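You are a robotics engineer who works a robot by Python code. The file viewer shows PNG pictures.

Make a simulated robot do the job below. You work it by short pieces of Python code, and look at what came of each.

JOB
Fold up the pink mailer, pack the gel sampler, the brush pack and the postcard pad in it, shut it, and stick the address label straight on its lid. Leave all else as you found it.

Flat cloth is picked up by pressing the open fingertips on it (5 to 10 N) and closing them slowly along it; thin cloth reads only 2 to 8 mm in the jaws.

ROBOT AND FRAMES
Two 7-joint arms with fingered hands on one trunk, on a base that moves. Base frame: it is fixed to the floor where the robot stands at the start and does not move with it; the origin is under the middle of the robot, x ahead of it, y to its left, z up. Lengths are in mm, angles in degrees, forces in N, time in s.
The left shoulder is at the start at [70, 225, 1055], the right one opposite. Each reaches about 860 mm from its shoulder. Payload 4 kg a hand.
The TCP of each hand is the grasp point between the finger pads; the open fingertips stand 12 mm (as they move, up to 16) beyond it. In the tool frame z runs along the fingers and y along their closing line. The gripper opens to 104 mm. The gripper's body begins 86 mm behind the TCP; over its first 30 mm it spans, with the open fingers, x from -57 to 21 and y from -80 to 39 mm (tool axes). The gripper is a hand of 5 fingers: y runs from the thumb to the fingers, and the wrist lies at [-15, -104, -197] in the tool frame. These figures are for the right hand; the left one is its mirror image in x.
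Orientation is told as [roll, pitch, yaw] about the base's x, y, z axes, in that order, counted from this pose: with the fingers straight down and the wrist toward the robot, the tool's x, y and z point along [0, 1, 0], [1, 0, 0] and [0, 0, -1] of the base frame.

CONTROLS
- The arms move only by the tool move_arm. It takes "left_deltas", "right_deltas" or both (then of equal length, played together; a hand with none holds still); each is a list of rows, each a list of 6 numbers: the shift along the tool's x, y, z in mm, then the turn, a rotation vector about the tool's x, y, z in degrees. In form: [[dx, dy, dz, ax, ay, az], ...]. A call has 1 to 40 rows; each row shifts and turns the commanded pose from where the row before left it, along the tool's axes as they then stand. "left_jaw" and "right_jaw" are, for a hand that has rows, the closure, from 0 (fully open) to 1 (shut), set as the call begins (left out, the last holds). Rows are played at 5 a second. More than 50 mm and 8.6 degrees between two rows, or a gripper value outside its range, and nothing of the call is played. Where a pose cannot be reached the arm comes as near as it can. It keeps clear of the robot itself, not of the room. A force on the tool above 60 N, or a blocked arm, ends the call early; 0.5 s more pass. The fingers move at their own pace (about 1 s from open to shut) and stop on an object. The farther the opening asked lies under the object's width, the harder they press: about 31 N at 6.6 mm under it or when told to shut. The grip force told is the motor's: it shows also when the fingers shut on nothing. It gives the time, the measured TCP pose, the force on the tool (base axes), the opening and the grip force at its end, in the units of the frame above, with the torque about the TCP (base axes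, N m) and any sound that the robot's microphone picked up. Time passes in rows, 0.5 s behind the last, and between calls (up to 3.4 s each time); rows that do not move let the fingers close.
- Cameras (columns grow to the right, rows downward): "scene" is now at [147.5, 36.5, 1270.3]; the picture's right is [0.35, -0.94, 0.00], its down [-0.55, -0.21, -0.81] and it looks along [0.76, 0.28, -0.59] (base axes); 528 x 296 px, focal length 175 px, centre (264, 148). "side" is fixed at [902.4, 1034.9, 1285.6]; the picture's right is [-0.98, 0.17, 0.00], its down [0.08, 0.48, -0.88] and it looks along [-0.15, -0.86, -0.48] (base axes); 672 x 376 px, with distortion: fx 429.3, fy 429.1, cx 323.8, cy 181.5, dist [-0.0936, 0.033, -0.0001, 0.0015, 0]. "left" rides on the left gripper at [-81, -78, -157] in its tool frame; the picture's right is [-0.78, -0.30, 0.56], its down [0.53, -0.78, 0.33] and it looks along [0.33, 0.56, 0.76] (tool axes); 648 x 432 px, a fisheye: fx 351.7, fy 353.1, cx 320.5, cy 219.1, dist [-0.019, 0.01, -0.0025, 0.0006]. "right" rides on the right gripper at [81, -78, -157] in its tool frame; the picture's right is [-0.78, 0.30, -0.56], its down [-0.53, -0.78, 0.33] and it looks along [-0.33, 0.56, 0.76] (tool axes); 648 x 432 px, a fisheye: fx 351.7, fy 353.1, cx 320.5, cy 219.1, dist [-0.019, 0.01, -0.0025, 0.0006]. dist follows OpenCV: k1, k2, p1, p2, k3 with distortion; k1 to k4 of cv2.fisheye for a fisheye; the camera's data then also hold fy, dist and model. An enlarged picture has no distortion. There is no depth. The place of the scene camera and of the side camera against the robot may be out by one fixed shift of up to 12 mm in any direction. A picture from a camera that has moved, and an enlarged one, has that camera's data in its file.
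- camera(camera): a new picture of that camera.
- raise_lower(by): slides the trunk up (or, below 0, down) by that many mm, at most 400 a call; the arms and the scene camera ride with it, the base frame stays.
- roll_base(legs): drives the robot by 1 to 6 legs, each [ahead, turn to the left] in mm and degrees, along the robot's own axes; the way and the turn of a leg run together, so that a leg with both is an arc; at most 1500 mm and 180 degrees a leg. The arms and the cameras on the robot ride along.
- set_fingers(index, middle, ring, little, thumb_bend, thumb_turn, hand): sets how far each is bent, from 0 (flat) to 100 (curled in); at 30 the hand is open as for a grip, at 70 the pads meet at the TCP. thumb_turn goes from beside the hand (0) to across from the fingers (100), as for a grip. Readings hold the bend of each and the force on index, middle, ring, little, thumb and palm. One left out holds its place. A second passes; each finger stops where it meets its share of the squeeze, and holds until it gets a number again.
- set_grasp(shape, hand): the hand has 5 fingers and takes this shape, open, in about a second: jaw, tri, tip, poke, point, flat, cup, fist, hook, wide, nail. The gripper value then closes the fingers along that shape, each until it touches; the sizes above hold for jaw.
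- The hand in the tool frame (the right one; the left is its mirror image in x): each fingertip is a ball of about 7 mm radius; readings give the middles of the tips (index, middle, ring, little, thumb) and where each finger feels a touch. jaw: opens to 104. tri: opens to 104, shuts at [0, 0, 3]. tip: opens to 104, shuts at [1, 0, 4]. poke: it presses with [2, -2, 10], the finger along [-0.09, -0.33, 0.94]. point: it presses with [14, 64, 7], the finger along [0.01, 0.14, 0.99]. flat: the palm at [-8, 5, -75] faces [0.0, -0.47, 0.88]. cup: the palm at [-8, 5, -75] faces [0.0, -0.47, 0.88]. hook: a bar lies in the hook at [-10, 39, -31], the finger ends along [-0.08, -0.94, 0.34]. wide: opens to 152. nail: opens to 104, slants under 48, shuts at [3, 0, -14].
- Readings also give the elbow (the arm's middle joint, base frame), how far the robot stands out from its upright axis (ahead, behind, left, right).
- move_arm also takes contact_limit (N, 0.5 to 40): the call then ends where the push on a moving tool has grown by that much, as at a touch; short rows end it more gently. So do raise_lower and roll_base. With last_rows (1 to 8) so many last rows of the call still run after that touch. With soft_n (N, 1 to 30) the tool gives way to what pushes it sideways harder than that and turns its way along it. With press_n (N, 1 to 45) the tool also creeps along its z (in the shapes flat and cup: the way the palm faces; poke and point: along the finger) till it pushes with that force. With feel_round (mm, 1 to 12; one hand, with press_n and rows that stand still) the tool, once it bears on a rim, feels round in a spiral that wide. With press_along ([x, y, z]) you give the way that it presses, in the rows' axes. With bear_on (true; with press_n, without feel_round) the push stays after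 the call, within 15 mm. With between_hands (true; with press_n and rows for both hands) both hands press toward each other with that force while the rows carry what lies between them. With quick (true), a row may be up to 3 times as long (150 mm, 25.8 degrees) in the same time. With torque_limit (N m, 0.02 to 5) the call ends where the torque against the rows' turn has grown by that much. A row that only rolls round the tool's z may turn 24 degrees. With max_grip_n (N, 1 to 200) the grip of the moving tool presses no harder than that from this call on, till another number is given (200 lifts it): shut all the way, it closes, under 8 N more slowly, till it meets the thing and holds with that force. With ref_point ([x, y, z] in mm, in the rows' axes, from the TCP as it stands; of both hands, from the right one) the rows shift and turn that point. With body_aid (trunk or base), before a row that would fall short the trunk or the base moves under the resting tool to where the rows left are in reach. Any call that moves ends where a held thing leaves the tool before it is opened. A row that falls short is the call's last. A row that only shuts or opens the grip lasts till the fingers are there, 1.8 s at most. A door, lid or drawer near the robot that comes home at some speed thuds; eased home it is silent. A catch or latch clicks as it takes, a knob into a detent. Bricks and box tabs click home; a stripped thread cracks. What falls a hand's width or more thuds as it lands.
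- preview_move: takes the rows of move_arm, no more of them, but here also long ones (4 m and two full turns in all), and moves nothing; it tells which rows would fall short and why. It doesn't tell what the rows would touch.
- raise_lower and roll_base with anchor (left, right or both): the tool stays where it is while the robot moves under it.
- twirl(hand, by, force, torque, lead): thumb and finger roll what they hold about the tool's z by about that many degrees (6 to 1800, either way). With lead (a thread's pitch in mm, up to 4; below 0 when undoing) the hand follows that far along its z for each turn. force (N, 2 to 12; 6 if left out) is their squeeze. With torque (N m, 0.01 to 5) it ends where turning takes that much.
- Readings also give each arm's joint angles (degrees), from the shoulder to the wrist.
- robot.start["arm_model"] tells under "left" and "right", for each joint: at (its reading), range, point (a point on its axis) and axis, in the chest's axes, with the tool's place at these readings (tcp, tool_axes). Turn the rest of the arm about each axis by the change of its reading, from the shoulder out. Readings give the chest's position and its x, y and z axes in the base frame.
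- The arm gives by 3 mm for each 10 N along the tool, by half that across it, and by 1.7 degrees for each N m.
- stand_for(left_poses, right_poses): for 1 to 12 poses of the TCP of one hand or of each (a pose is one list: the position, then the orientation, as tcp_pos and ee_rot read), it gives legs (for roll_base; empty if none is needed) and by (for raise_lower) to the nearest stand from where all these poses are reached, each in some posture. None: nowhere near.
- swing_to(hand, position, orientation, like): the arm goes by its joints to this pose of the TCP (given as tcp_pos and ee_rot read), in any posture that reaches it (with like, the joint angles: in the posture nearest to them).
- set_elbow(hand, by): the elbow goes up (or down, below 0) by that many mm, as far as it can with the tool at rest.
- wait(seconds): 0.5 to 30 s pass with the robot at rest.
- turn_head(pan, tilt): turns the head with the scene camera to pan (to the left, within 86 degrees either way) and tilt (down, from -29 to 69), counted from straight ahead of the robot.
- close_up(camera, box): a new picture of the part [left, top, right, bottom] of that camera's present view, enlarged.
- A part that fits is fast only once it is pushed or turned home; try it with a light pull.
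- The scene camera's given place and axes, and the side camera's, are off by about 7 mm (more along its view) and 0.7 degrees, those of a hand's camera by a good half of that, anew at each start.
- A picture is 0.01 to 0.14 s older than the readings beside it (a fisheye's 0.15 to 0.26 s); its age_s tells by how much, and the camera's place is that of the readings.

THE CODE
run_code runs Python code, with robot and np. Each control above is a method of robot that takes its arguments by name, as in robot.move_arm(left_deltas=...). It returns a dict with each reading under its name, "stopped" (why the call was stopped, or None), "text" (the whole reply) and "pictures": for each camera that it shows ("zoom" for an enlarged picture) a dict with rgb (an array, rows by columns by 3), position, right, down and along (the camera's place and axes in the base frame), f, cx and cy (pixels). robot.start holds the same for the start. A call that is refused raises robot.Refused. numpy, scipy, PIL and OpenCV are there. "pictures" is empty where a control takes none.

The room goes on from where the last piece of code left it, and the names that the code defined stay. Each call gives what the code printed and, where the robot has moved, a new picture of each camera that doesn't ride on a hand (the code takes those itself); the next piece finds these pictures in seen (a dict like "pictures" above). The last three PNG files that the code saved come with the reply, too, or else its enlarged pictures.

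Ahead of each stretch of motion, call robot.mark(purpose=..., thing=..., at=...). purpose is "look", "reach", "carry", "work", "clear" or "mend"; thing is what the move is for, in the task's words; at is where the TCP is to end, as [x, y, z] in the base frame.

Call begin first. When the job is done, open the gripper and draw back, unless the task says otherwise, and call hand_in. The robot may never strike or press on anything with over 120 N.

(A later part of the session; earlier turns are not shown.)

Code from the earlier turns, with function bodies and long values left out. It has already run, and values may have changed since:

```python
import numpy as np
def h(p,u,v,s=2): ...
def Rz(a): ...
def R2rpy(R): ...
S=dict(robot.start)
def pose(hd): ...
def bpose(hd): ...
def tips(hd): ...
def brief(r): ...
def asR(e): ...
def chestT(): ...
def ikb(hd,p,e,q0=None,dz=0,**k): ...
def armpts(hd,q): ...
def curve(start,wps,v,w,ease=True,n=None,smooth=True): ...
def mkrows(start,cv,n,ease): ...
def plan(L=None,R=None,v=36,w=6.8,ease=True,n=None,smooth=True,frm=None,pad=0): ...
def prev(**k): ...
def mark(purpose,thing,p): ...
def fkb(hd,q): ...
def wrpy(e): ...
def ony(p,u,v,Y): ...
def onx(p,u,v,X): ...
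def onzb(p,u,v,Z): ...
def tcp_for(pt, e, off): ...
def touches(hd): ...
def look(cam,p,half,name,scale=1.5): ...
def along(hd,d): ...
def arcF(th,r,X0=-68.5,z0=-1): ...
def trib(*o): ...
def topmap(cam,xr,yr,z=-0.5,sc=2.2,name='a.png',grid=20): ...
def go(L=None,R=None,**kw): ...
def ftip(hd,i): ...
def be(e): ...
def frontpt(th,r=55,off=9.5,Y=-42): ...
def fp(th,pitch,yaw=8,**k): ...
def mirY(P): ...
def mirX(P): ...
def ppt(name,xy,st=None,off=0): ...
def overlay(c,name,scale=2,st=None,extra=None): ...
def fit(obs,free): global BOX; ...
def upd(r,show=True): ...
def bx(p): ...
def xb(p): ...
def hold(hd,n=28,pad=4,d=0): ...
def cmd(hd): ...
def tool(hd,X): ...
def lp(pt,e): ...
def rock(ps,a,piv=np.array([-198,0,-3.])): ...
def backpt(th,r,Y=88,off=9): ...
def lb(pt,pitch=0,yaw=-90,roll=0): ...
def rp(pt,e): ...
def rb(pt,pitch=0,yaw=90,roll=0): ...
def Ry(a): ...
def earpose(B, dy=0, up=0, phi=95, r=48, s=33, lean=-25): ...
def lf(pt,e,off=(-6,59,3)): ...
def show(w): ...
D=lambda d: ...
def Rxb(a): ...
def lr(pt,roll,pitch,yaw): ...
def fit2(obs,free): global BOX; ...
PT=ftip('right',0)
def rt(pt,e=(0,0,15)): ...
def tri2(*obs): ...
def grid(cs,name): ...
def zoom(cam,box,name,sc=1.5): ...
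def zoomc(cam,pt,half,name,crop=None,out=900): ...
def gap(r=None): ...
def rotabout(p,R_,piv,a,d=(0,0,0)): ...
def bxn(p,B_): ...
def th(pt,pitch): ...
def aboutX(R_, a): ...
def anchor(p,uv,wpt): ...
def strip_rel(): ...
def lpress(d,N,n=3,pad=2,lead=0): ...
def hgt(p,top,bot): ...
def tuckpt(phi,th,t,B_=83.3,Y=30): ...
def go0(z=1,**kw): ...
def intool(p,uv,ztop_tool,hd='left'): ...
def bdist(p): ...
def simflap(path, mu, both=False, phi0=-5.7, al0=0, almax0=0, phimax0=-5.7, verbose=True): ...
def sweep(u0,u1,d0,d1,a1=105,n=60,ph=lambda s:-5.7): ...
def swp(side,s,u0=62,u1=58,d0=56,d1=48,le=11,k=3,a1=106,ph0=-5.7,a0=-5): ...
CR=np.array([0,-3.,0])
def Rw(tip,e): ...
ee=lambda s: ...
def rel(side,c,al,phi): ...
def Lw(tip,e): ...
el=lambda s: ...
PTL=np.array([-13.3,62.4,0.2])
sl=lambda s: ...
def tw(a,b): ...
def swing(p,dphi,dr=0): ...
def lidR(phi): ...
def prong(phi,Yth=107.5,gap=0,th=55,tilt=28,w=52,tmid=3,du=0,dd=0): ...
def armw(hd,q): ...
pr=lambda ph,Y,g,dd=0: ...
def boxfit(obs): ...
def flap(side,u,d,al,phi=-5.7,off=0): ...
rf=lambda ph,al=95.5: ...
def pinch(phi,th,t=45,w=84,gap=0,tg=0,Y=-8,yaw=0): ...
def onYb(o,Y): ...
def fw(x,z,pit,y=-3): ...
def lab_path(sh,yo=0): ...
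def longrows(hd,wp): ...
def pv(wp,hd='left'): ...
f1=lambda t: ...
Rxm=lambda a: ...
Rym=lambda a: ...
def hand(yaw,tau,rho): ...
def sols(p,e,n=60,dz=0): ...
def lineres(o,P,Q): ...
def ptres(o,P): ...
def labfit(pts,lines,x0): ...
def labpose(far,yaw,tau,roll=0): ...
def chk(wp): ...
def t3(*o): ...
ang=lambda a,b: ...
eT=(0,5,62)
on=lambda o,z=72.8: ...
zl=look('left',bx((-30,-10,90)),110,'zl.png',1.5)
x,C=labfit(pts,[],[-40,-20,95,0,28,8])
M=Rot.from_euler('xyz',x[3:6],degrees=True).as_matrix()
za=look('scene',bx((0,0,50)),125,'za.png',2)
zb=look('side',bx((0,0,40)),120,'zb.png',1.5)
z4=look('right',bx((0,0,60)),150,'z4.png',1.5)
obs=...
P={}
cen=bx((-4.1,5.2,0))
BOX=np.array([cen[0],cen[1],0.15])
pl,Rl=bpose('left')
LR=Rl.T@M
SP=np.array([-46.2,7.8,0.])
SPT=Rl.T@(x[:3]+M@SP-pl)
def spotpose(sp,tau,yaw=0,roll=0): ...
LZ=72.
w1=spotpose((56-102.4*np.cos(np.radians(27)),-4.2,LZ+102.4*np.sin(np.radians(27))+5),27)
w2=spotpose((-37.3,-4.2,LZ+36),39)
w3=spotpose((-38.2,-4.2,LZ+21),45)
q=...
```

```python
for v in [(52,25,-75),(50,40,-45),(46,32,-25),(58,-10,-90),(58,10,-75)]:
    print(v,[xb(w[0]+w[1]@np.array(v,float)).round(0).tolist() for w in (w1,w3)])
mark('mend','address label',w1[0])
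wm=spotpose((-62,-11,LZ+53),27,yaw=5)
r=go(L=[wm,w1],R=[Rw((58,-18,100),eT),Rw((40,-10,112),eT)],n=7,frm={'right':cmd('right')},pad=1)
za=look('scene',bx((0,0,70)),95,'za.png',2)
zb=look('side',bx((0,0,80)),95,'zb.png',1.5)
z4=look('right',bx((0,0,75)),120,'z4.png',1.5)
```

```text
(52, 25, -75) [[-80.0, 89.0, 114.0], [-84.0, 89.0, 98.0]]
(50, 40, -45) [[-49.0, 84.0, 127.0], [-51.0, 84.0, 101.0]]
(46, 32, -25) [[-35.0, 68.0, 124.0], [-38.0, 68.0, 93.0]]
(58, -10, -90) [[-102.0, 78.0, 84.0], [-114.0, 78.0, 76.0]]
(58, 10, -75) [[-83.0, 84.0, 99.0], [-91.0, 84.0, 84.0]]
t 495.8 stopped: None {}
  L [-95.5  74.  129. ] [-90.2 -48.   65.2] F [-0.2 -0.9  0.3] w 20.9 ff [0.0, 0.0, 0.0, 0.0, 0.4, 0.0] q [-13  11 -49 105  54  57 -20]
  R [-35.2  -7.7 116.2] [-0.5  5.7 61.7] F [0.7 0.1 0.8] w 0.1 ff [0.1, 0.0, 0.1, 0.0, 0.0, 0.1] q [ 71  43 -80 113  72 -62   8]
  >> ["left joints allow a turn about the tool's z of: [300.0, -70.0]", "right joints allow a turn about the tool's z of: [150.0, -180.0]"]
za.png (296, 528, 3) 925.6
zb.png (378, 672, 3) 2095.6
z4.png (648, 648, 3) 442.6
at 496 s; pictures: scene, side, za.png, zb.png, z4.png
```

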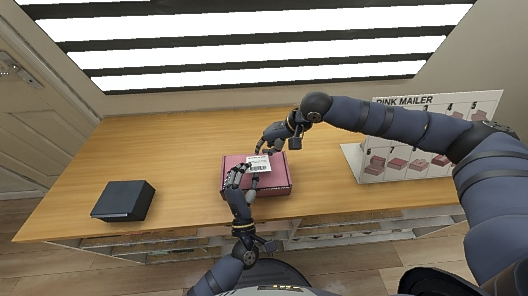

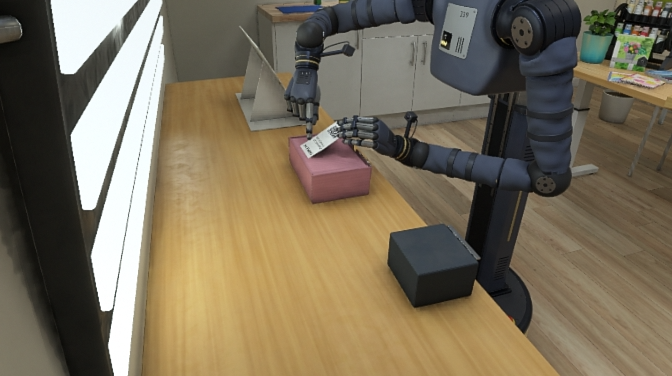

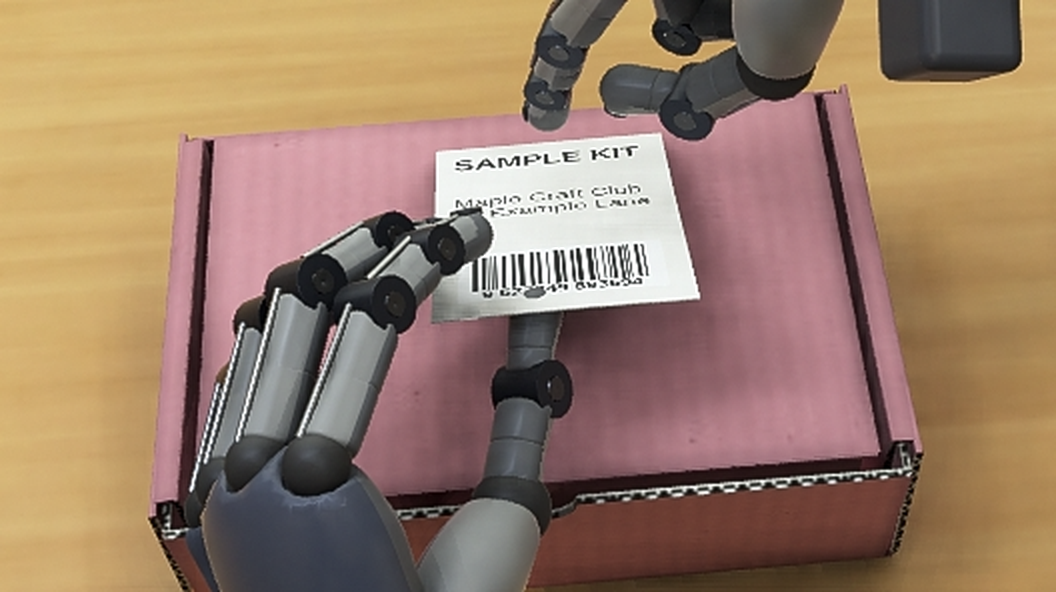

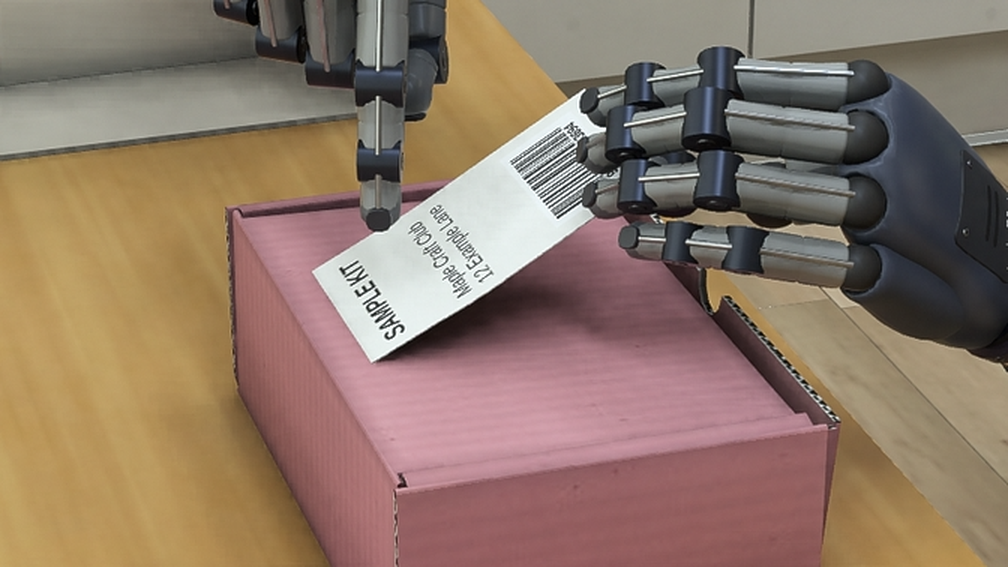

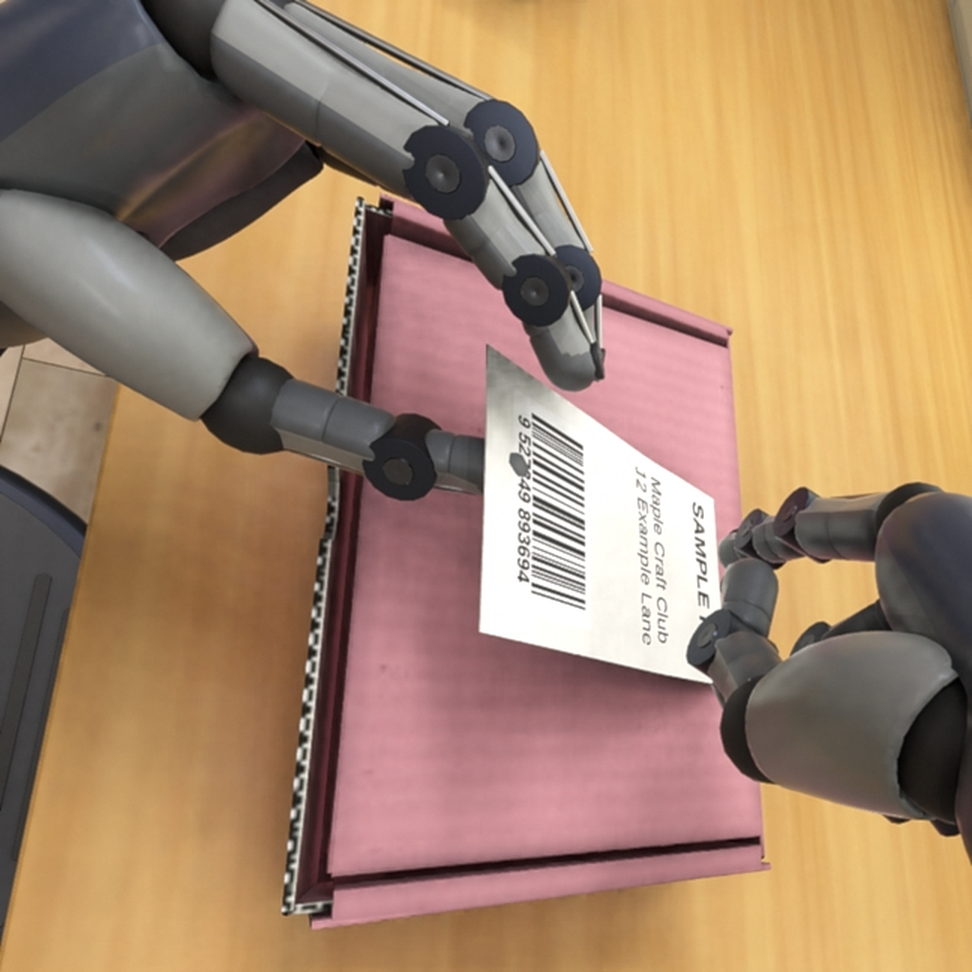

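```python
pts=[('FL',h(za,436,151,2)),('FR',h(za,660,133,2)),('NR',h(za,701,298,2)),('NL',h(za,431,322,2)),('FL',h(zb,372,362,1.5)),('FR',h(zb,312,271,1.5)),('NR',h(zb,584,89,1.5)),
     ('FL',h(z4,714,498,1.5)),('NR',h(z4,479,632,1.5)),('NL',h(z4,486,344,1.5))]
x2,C2=labfit(pts,[],[-45,55,100,0,28,0]); print({k:xb(v).round(1) for k,v in C2.items()})
for nm,pp in dict(scene=pts[:4]).items():
    x3,C3=labfit(pp,[],x2)
for cam,o in dict(scene=dict(RL=h(za,214,139,2),RR=h(za,814,93,2),FR=h(za,878,454,2)),right=dict(RL=h(z4,727,347,1.5),RR=h(z4,760,836,1.5),FL=h(z4,385,235,1.5),FR=h(z4,328,873,1.5)),side=dict(RL=h(zb,404,471,1.5),RR=h(zb,243,218,1.5),FL=h(zb,795,412,1.5))).items():
    q={k:on(v,72 if k[0]=='R' else 70.5) for k,v in o.items()}; print(cam,{k:v[:2].round(1).tolist() for k,v in q.items()},'rear yaw',ang(q['RL'],q['RR']).round(1))
a,b=on(pts[0][1],75),on(pts[1][1],75); print('scene far',a.round(1),b.round(1),ang(a,b))
a,b=on(pts[3][1],126.5),on(pts[2][1],126.5); print('scene near',a.round(1),b.round(1),ang(a,b))
a,b=on(pts[9][1],126.5),on(pts[8][1],126.5); print('right near',a.round(1),b.round(1),ang(a,b))
a,b=on(pts[4][1],75),on(pts[5][1],75); print('side far',a.round(1),b.round(1),ang(a,b))
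```

```text
label [-52.8  57.3 100.6   0.   28.6   1. ] rms 0.99
{'FR': array([ 55.9, -47.3,  73.6]), 'FL': array([54.8, 28.6, 73.6]), 'NR': array([-42.7, -48.8, 127.5]), 'NL': array([-43.8,  27.2, 127.5])}
label [-49.   56.9  98.5   0.   28.6   0.9] rms 0.08
scene {'RL': [70.2, 102.7], 'RR': [71.6, -102.1], 'FR': [-64.2, -101.0]} rear yaw 0.4
right {'RL': [65.5, 103.4], 'RR': [66.0, -100.7], 'FL': [-67.4, 99.3], 'FR': [-67.0, -99.9]} rear yaw 0.1
side {'RL': [64.4, 103.8], 'RR': [67.3, -99.9], 'FL': [-65.0, 100.5]} rear yaw 0.8
scene far [56.3 27.8 75. ] [ 57.  -47.4  75. ] 0.5887895775178658
scene near [-40.8  26.9 126.5] [-39.7 -49.1 126.5] 0.8203944259387831
right near [-45.4  26.8 126.5] [-44.2 -48.2 126.5] 0.87260076864702
side far [55.5 33.7 75. ] [ 56.5 -41.3  75. ] 0.803891270209479
at 496 s; pictures: none, as the robot has not moved
```

```python
w15=spotpose((-35.6,-4.2,LZ+47),31,yaw=-0.4); w2=spotpose((-37.3,-4.2,LZ+36),38,yaw=-0.4); w3=spotpose((-38.0,-4.2,LZ+22.5),45,yaw=-0.4)
mark('carry','address label',w3[0])
r=go(L=[w15,w2,w3],R=[Rw((24,-8,108),eT),Rw((6,-5,96),eT)],n=8,pad=1)
za=look('scene',bx((0,0,70)),95,'za.png',2)
zb=look('side',bx((0,0,80)),80,'zb.png',1.5)
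z4=look('right',bx((0,0,75)),120,'z4.png',1.5)
print(xb(tips('left')).round(1))
```

```text
t 498.0 stopped: None {}
  L [-94.9  74.9 104.5] [-69.  -38.4  50. ] F [0.2 0.9 0.4] w 19.4 ff [0.1, 0.1, 0.0, 0.1, 0.4, 0.1] q [-20   9 -45 114  74  46 -40]
  R [-69.6  -2.4 101.8] [ 0.3  4.9 62.3] F [-0.5 -0.5 -0.2] w 0.1 ff [0.0, 0.0, 0.0, 0.1, 0.0, 0.1] q [ 68  44 -81 119  68 -60  12]
  >> ["left joints allow a turn about the tool's z of: [310.0, -30.0]", "right joints allow a turn about the tool's z of: [140.0, -190.0]"]
za.png (296, 528, 3) 925.6
zb.png (378, 672, 3) 2491.9
z4.png (648, 648, 3) 477.8
[[-25.4  13.  117.2]
 [-23.4  22.2 105.2]
 [-25.5  36.2  94.2]
 [-32.   53.4  88.5]
 [-42.2  -5.1  92.1]]
at 498 s; pictures: scene, side, za.png, zb.png, z4.png
```

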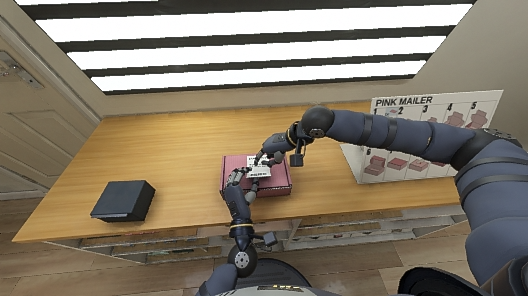

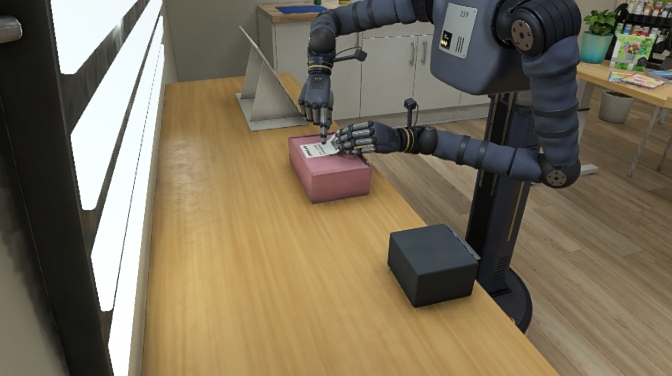

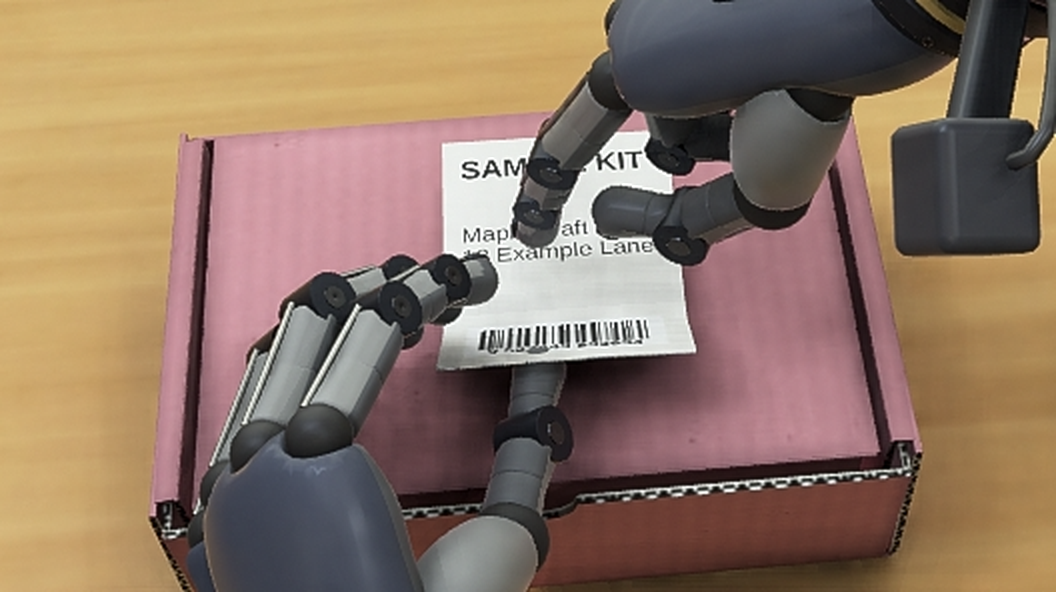

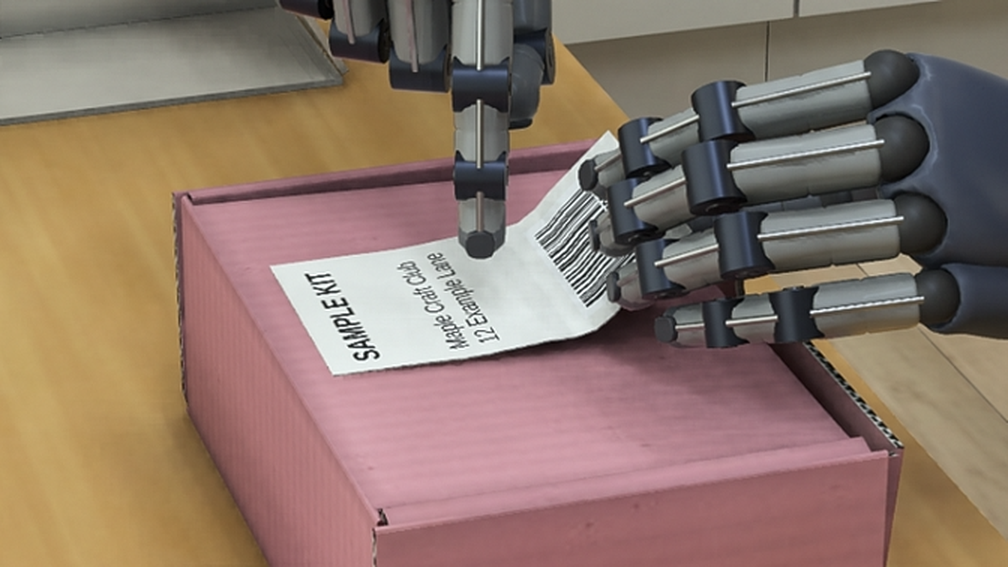

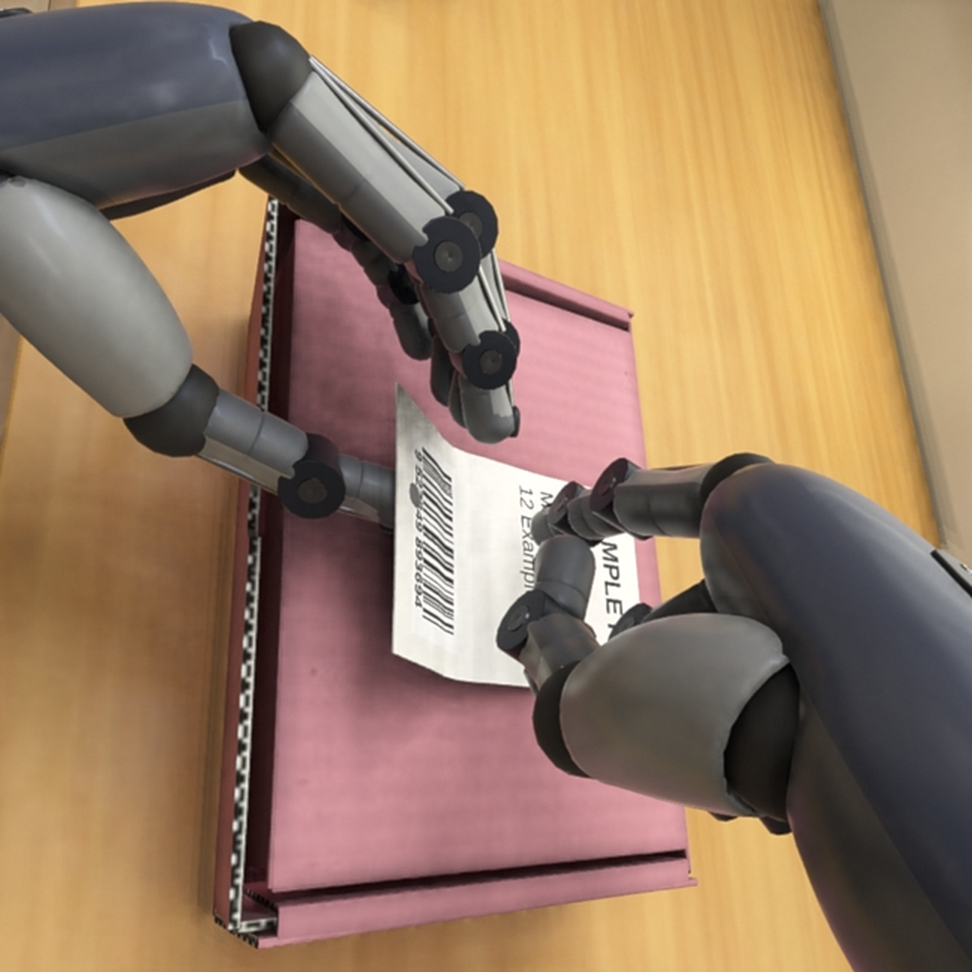

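```python
a,b=on(h(zb,333,375,1.5),72.3),on(h(zb,270,265,1.5),72.3); print('side far',a.round(1),b.round(1),ang(a,b))
q={k:on(v,72) for k,v in dict(RL=h(zb,384,508,1.5),RR=h(zb,194,205,1.5)).items()}; print(q,ang(q['RL'],q['RR']))
a,b=on(h(za,442,143,2),72.3),on(h(za,644,130,2),72.3); print('scene far',a.round(1),b.round(1),ang(a,b))
print('NR',t3(h(za,696,351,2),h(zb,609,130,1.5),h(z4,391,652,1.5)))
print('NL',t3(h(za,436,369,2),h(z4,396,381,1.5)))
print('JR',t3(h(za,686,310,2),h(zb,521,221,1.5),h(z4,446,678,1.5)))
print('JL',t3(h(zb,592,331,1.5),h(z4,452,446,1.5)))
print(w3[0],bpose('left')[0])
```

```text
side far [57.4 26.3 72.3] [ 56.1 -49.8  72.3] -1.0232833220810509
{'RL': array([ 64.87, 104.72,  72.  ]), 'RR': array([  67.08, -100.06,   72.  ])} 0.6179367155776869
scene far [61.4 25.9 72.3] [ 60.7 -42.4  72.3] -0.5393837556128994
NR (array([-46.85, -48.17, 102.77]), [3.3, 0.7, 2.9])
NL (array([-45.23,  26.75, 102.25]), [2.9, 2.9])
JR (array([-19.6 , -48.56,  77.42]), [4.9, 1.0, 4.2])
JL (array([-18.23,  26.2 ,  74.44]), [0.8, 0.8])
[-95.28  74.39 101.15] [-94.9   74.94 104.52]
at 498 s; pictures: none, as the robot has not moved
```

```python
w4=spotpose((-38.0,-4.4,LZ+22.0),45,yaw=0.2)
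mark('work','address label',Rw((0,-5,78),eT)[0])
r=go(L=[w4],R=[Rw((0,-5,81),eT)],n=4)
r=hold('right',14,pad=5)
print(xb(tips('left'))[4].round(1),xb(tips('right'))[0].round(1),S.get('right_touch'))
za=look('scene',bx((0,0,70)),95,'za.png',2)
zb=look('side',bx((0,0,80)),80,'zb.png',1.5)
z4=look('left',bx((-20,-10,80)),70,'z4.png',1.5)
```

```text
t 499.2 stopped: None {}
  L [-96.4  74.6 100.4] [-69.7 -38.7  51.3] F [0.2 0.9 0.2] w 19.9 ff [0.1, 0.1, 0.0, 0.1, 0.5, 0.0] q [-20   8 -46 113  72  47 -38]
  R [-74.3  -2.1  86.5] [-0.1  5.2 61.9] F [-0.1  0.2 -0.1] w 0.1 ff [0.0, 0.1, 0.0, 0.1, 0.0, 0.1] q [ 66  45 -82 119  64 -60  13]
  >> ["left joints allow a turn about the tool's z of: [310.0, -30.0]", "right joints allow a turn about the tool's z of: [140.0, -190.0]"]
t 500.7 stopped: None {}
  L [-96.9  74.4 101.2] [-69.6 -38.7  51.2] F [-0.4  1.1  0.9] w 19.3 ff [0.0, 0.0, 0.1, 0.0, 0.1, 0.0] q [-20   8 -46 113  72  47 -38]
  R [-75.6  -0.3  79.4] [-0.1  3.1 62. ] F [-1.6 -4.3 12.1] w 96.2 ff [13.5, 0.0, 0.0, 0.0, 0.0, 0.0] q [ 65  45 -82 119  63 -57  12]
  >> ["right joints allow a turn about the tool's z of: [140.0, -190.0]"]
[-44.7  -5.9  90.9] [-0.3 -5.8 76.2] [[11.5, 68.2, 4.3], None, None, None, None]
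za.png (296, 528, 3) 927.2
zb.png (378, 672, 3) 2491.9
z4.png (648, 648, 3) 813.0
at 501 s; pictures: scene, side, za.png, zb.png, z4.png
```

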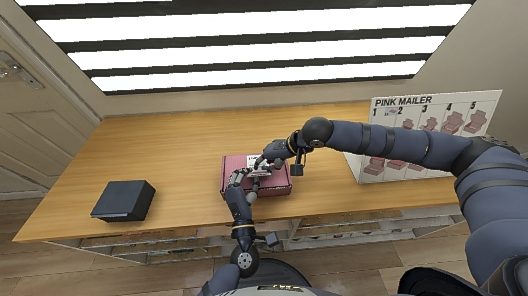

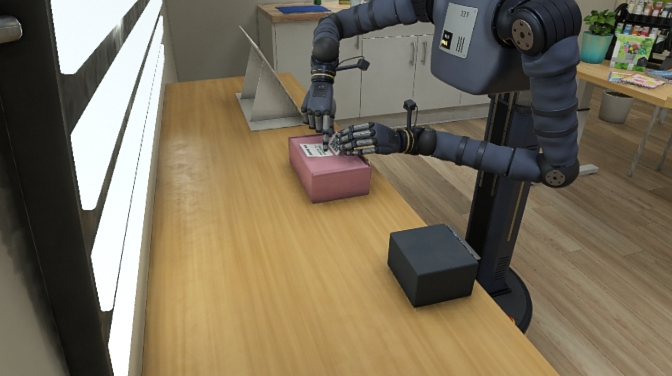

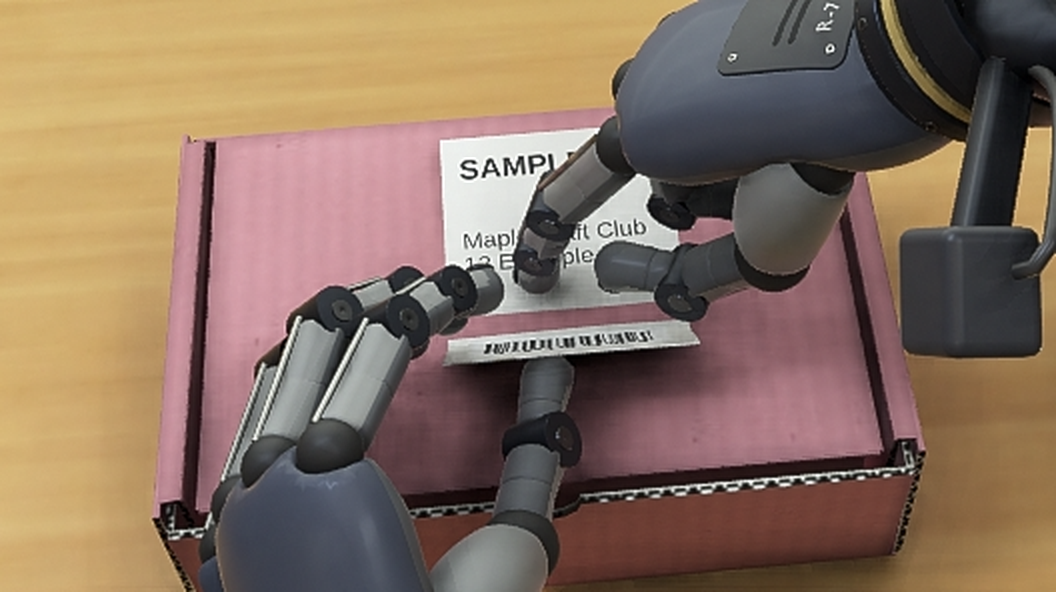

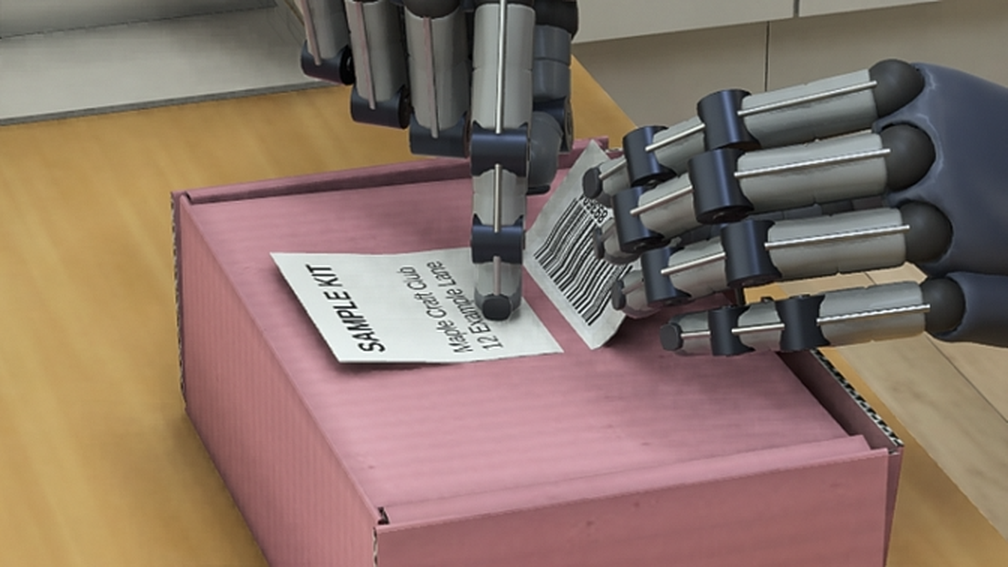

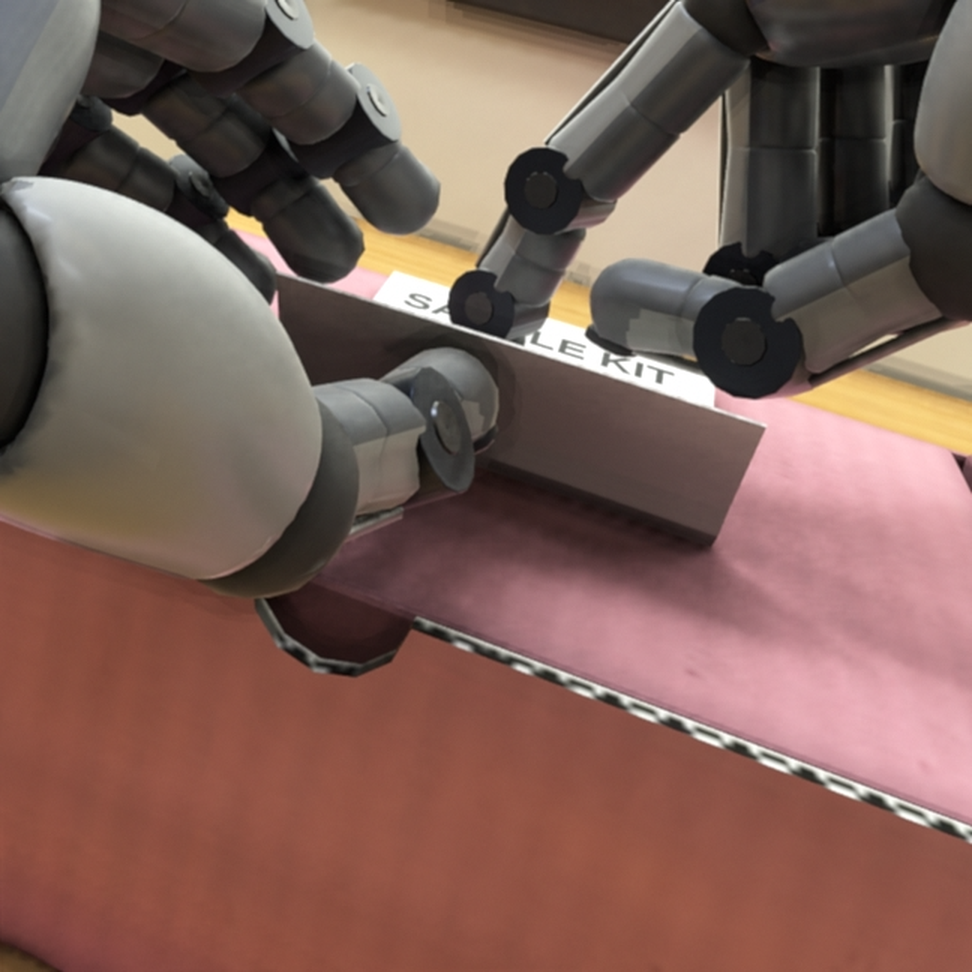

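```python
print('edge of middle, left',on(h(zb,563,352,1.5),71.3).round(1),'near row foot left',on(h(zb,592,349,1.5),71.3).round(1),'right',on(h(zb,524,259,1.5),71.3).round(1))
print('FL',t3(h(za,440,140,2),h(zb,339,362,1.5),h(z4,391,271,1.5)))
print('NR',t3(h(za,700,344,2),h(zb,592,140,1.5),h(z4,766,427,1.5)))
print('NL',t3(h(za,443,365,2),h(z4,278,278,1.5)))
print('foot R',on(h(z4,712,545,1.5),71.3).round(1))
z1=look('side',bx((0,0,76)),45,'z1.png',1.5)
z2=look('right',bx((-15,-10,76)),70,'z2.png',1.5)
z3=look('scene',bx((-5,-10,76)),50,'z3.png',2)
```

```text
edge of middle, left [-7.8 29.8 71.3] near row foot left [-16.1  30.4  71.3] right [-16.3 -33.3  71.3]
FL (array([57.24, 24.94, 77.92]), [1.5, 2.9, 2.9])
NR (array([-41.39, -51.17, 100.47]), [2.1, 2.4, 2.9])
NL (array([-38.35,  23.44,  99.05]), [2.3, 2.3])
foot R [-13.8 -54.3  71.3]
z1.png (378, 672, 3) 4445.6
z2.png (648, 648, 3) 853.7
z3.png (296, 528, 3) 1736.2
at 501 s; pictures: z1.png, z2.png, z3.png
```

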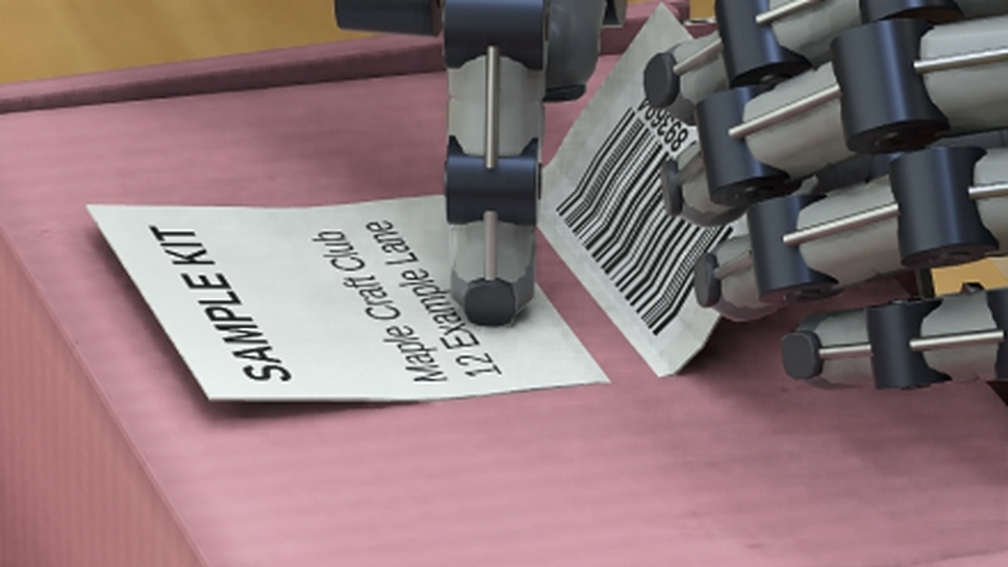

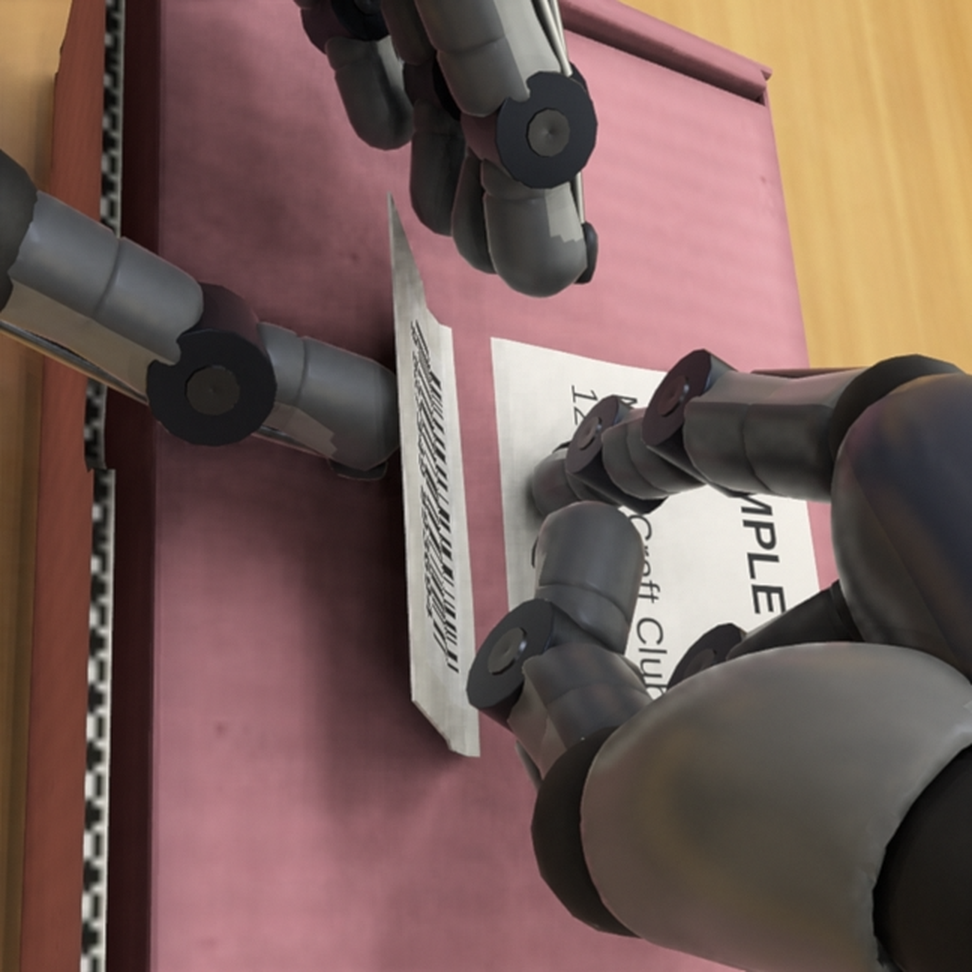

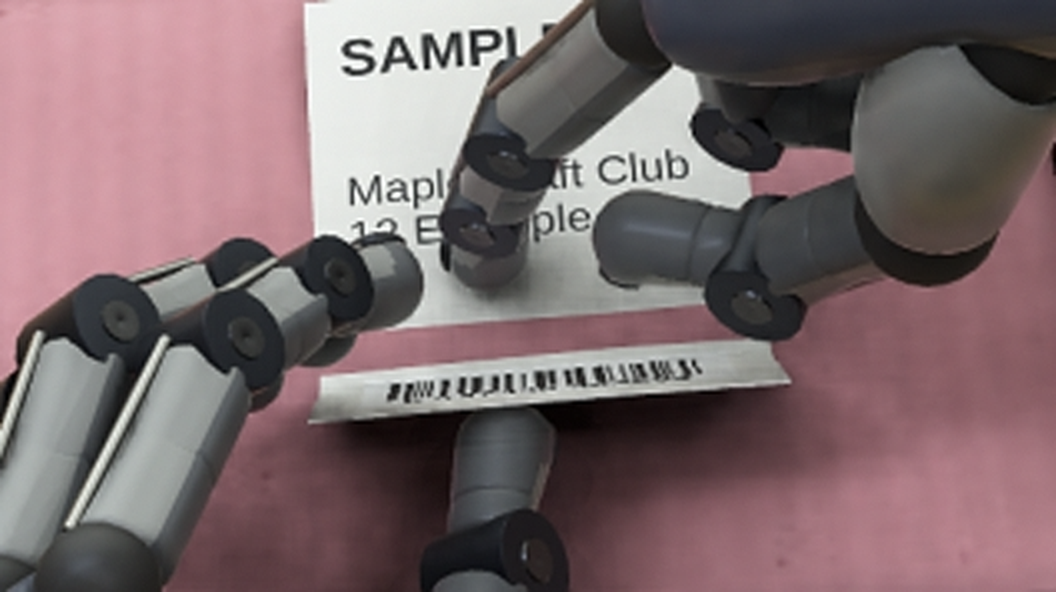

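```python
p,Rr=bpose('left'); tgt=p+D([-42,0,3])
mark('clear','address label',tgt)
r=go(L=[(tgt,Rr)],n=6,contact_limit=8,ease=False)
print(S.get('left_touch'),S['right_contact_force'],xb(tips('right'))[0].round(1))
za=look('scene',bx((0,0,70)),95,'za.png',2)
zb=look('side',bx((0,0,80)),70,'zb.png',1.5)
z4=look('left',bx((-20,-10,80)),70,'z4.png',1.5)
```

```text
t 503.5 stopped: None {}
  L [-137.8   73.9  102.8] [-69.5 -38.7  51.2] F [ 1.1 -1.  -0.4] w 18.9 ff [0.1, 0.0, 0.0, 0.0, 0.0, 0.0] q [-25  10 -49 116  68  51 -37]
  R [-75.4  -0.1  79.4] [-0.  3. 62.] F [-1.  -2.4 14.2] w 0.0 ff [13.6, 0.0, 0.0, 0.0, 0.0, 0.1] q [ 65  45 -82 119  63 -57  12]
  >> ["left joints allow a turn about the tool's z of: [270.0, -40.0]"]
None [-0.7, -2.5, 14.2] [-0.1 -5.6 76.3]
za.png (296, 528, 3) 927.2
zb.png (378, 672, 3) 2848.5
z4.png (648, 648, 3) 996.2
at 503 s; pictures: scene, side, za.png, zb.png, z4.png
```

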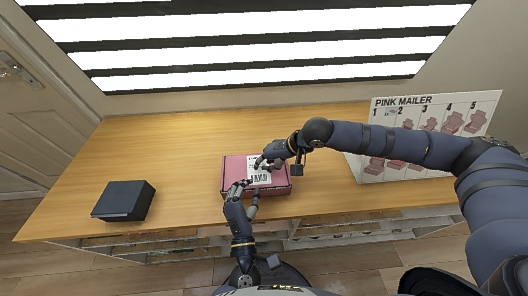

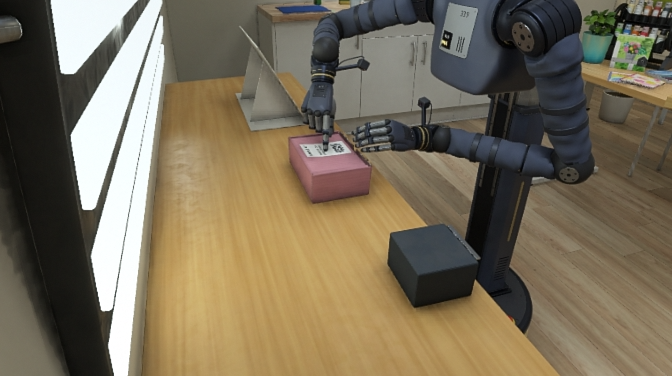

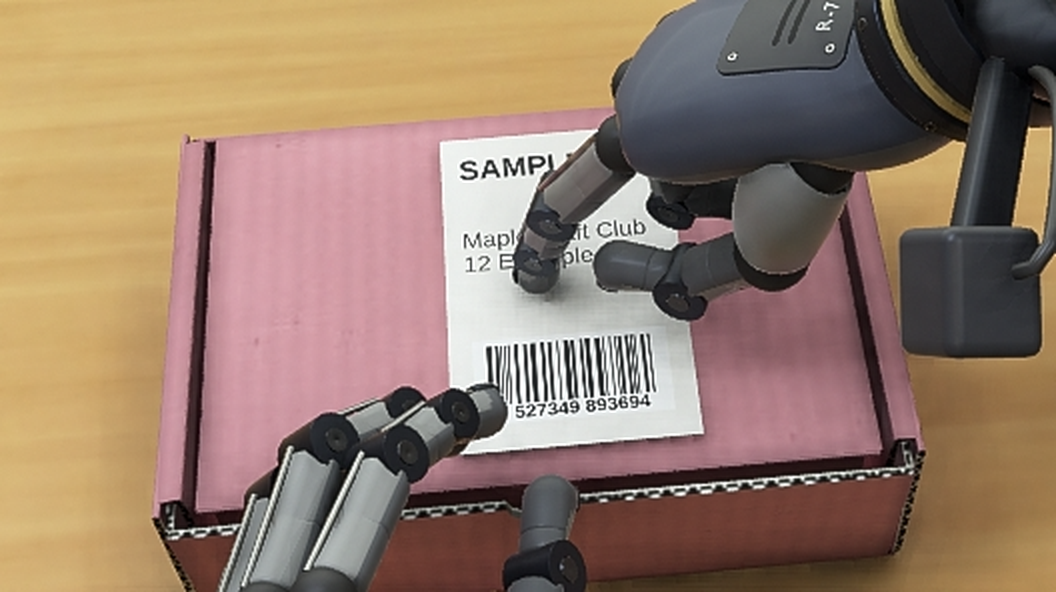

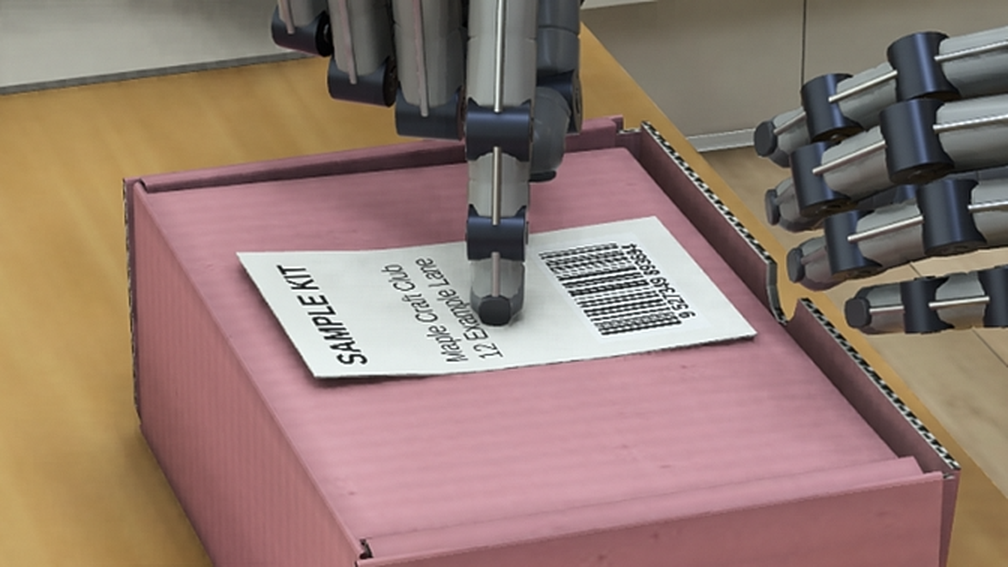

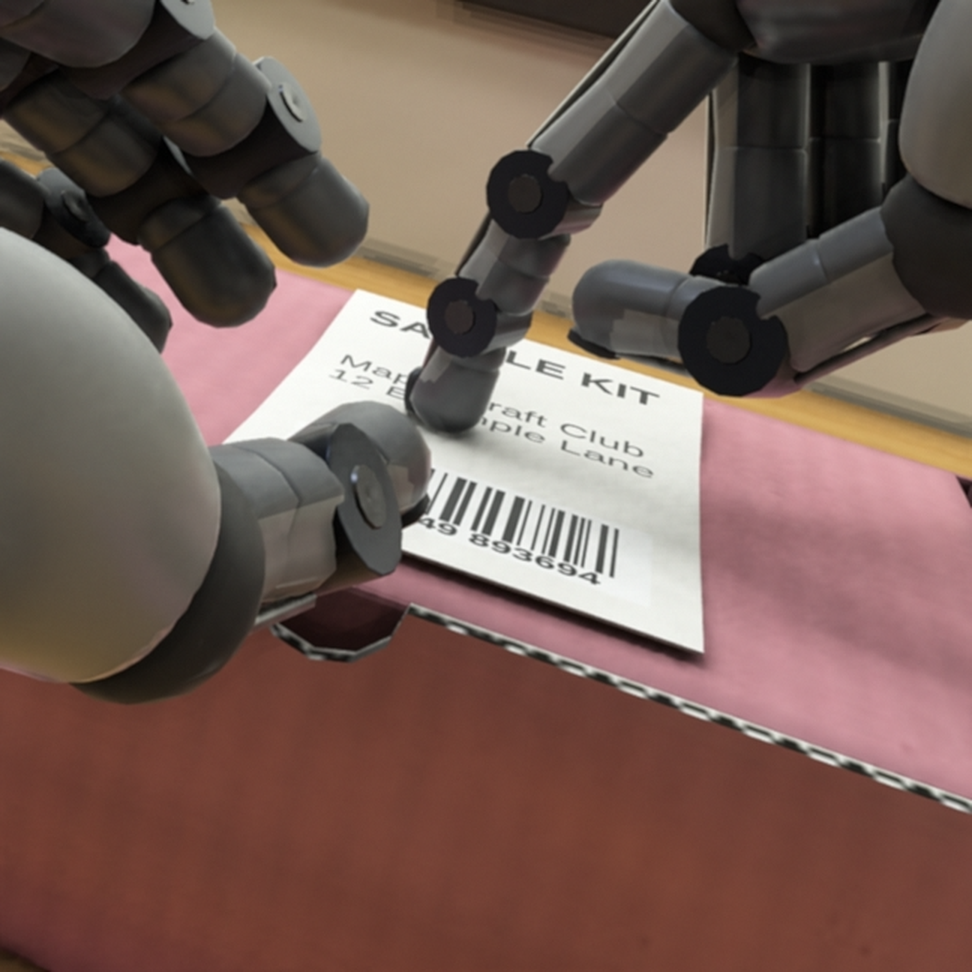

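```python
lab=dict(FL=[h(za,440,141,2),h(zb,314,377,1.5),h(z4,356,289,1.5)],FR=[h(zb,236,252,1.5),h(z4,702,391,1.5)],NR=[h(za,705,433,2),h(zb,655,216,1.5),h(z4,704,653,1.5)],NL=[h(zb,758,334,1.5)])
for k,o in lab.items():
    if len(o)>1: p,res=t3(*o); print(k,p.round(1),res)
q={k:on(o,z) for k,o,z in [('FL',h(zb,314,377,1.5),76),('FR',h(zb,236,252,1.5),76),('NR',h(zb,655,216,1.5),73),('NL',h(zb,758,334,1.5),73),('lRL',h(zb,372,539,1.5),72),('lRR',h(zb,148,193,1.5),72),('lFR',h(zb,626,147,1.5),70),('lFL',h(zb,897,457,1.5),70)]}
print({k:v[:2].round(1).tolist() for k,v in q.items()}); print('label',ang(q['FL'],q['FR']),ang(q['NL'],q['NR']),'lid',ang(q['lRL'],q['lRR']),ang(q['lFL'],q['lFR']))
q={k:on(o,z) for k,o,z in [('FL',h(za,440,141,2),76),('NL',h(za,451,455,2),73),('NR',h(za,705,433,2),73),('lRL',h(za,216,141,2),72),('lFL',h(za,197,513,2),70),('lFR',h(za,880,454,2),70)]}
print({k:v[:2].round(1).tolist() for k,v in q.items()}); print('label',ang(q['NL'],q['NR']),'lid',ang(q['lFL'],q['lFR']))
def jt(c):
    o=np.array([[-6,58,3.2],[10.7,59.6,3.6],[27.8,59.5,.5],[43.1,56.7,-18.6],[.3,-58.9,1.9]]); m=np.array([[-4.6,16.4,3.2],[10.6,15.5,4.4],[27.9,16,-.4],[43,19.5,-11.8],[.2,-17.7,2.7]])
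    a=c/0.82; t=o+(m-o)*a; t[:,2]+=3*4*a*(1-a); return t
for e in [(0,-45,0),(-8,-45,10),(-8,-50,20)]:
    Rr=be(e); P_=tcp_for(bx((-40,68,77.5)),Rr,jt(.45)[1]); T=lambda v:xb(P_+Rr@np.array(v,float)).round(0)
    print(e,P_.round(0),[T(t).tolist() for t in jt(.45)],'cam',T([-81,-78,-157]),'wrist',T([15,-104,-197]),ikb('left',P_,Rr))
```

```text
FL [57.5 25.4 76.6] [1.4, 2.3, 2.0]
FR [ 56.5 -50.4  76.8] [1.7, 1.7]
NR [-55.2 -50.8  71.6] [1.4, 2.4, 1.8]
{'FL': [56.5, 28.3], 'FR': [56.5, -48.0], 'NR': [-54.4, -43.2], 'NL': [-55.1, 32.2], 'lRL': [63.6, 104.6], 'lRR': [67.4, -100.7], 'lFR': [-64.3, -95.8], 'lFL': [-65.1, 99.0]}
label 0.021399672011798095 0.532794218204486 lid 1.048148761650688 0.2275850552775932
{'FL': [59.5, 26.2], 'NL': [-54.9, 25.7], 'NR': [-54.4, -50.3], 'lRL': [69.3, 102.0], 'lFL': [-65.5, 100.7], 'lFR': [-64.4, -101.9]}
label 0.39617926488330546 lid 0.3187421973820474
(0, -45, 0) [-129.  125.   57.] [[-41.0, 52.0, 78.0], [-40.0, 68.0, 77.0], [-43.0, 85.0, 81.0], [-53.0, 100.0, 91.0], [-92.0, 58.0, 28.0]] cam [-236.  -24.  113.] wrist [-283.   72.  123.] (array([ -20.58,   17.87,  -49.02,  126.41,  103.14,   53.73, -108.36]), np.float64(0.010410798583700831), np.float64(0.006860902371320923))
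(-8, -45, 10) [-128.  120.   58.] [[-40.0, 52.0, 79.0], [-40.0, 68.0, 77.0], [-44.0, 85.0, 79.0], [-55.0, 101.0, 88.0], [-90.0, 49.0, 29.0]] cam [-229.  -34.  121.] wrist [-283.   58.  121.] (array([ -23.77,   12.35,  -46.5 ,  124.68,   98.38,   52.26, -102.6 ]), np.float64(0.009534150145536524), np.float64(0.006323138663390363))
(-8, -50, 20) [-123.  116.   56.] [[-37.0, 52.0, 79.0], [-40.0, 68.0, 77.0], [-47.0, 84.0, 79.0], [-62.0, 97.0, 87.0], [-82.0, 42.0, 25.0]] cam [-211.  -67.  103.] wrist [-280.   15.  100.] (array([-32.08,  -4.58, -38.94, 115.95,  73.17,  46.2 , -90.44]), np.float64(0.006137611272297862), np.float64(0.004232762368268785))
at 503 s; pictures: none, as the robot has not moved
```

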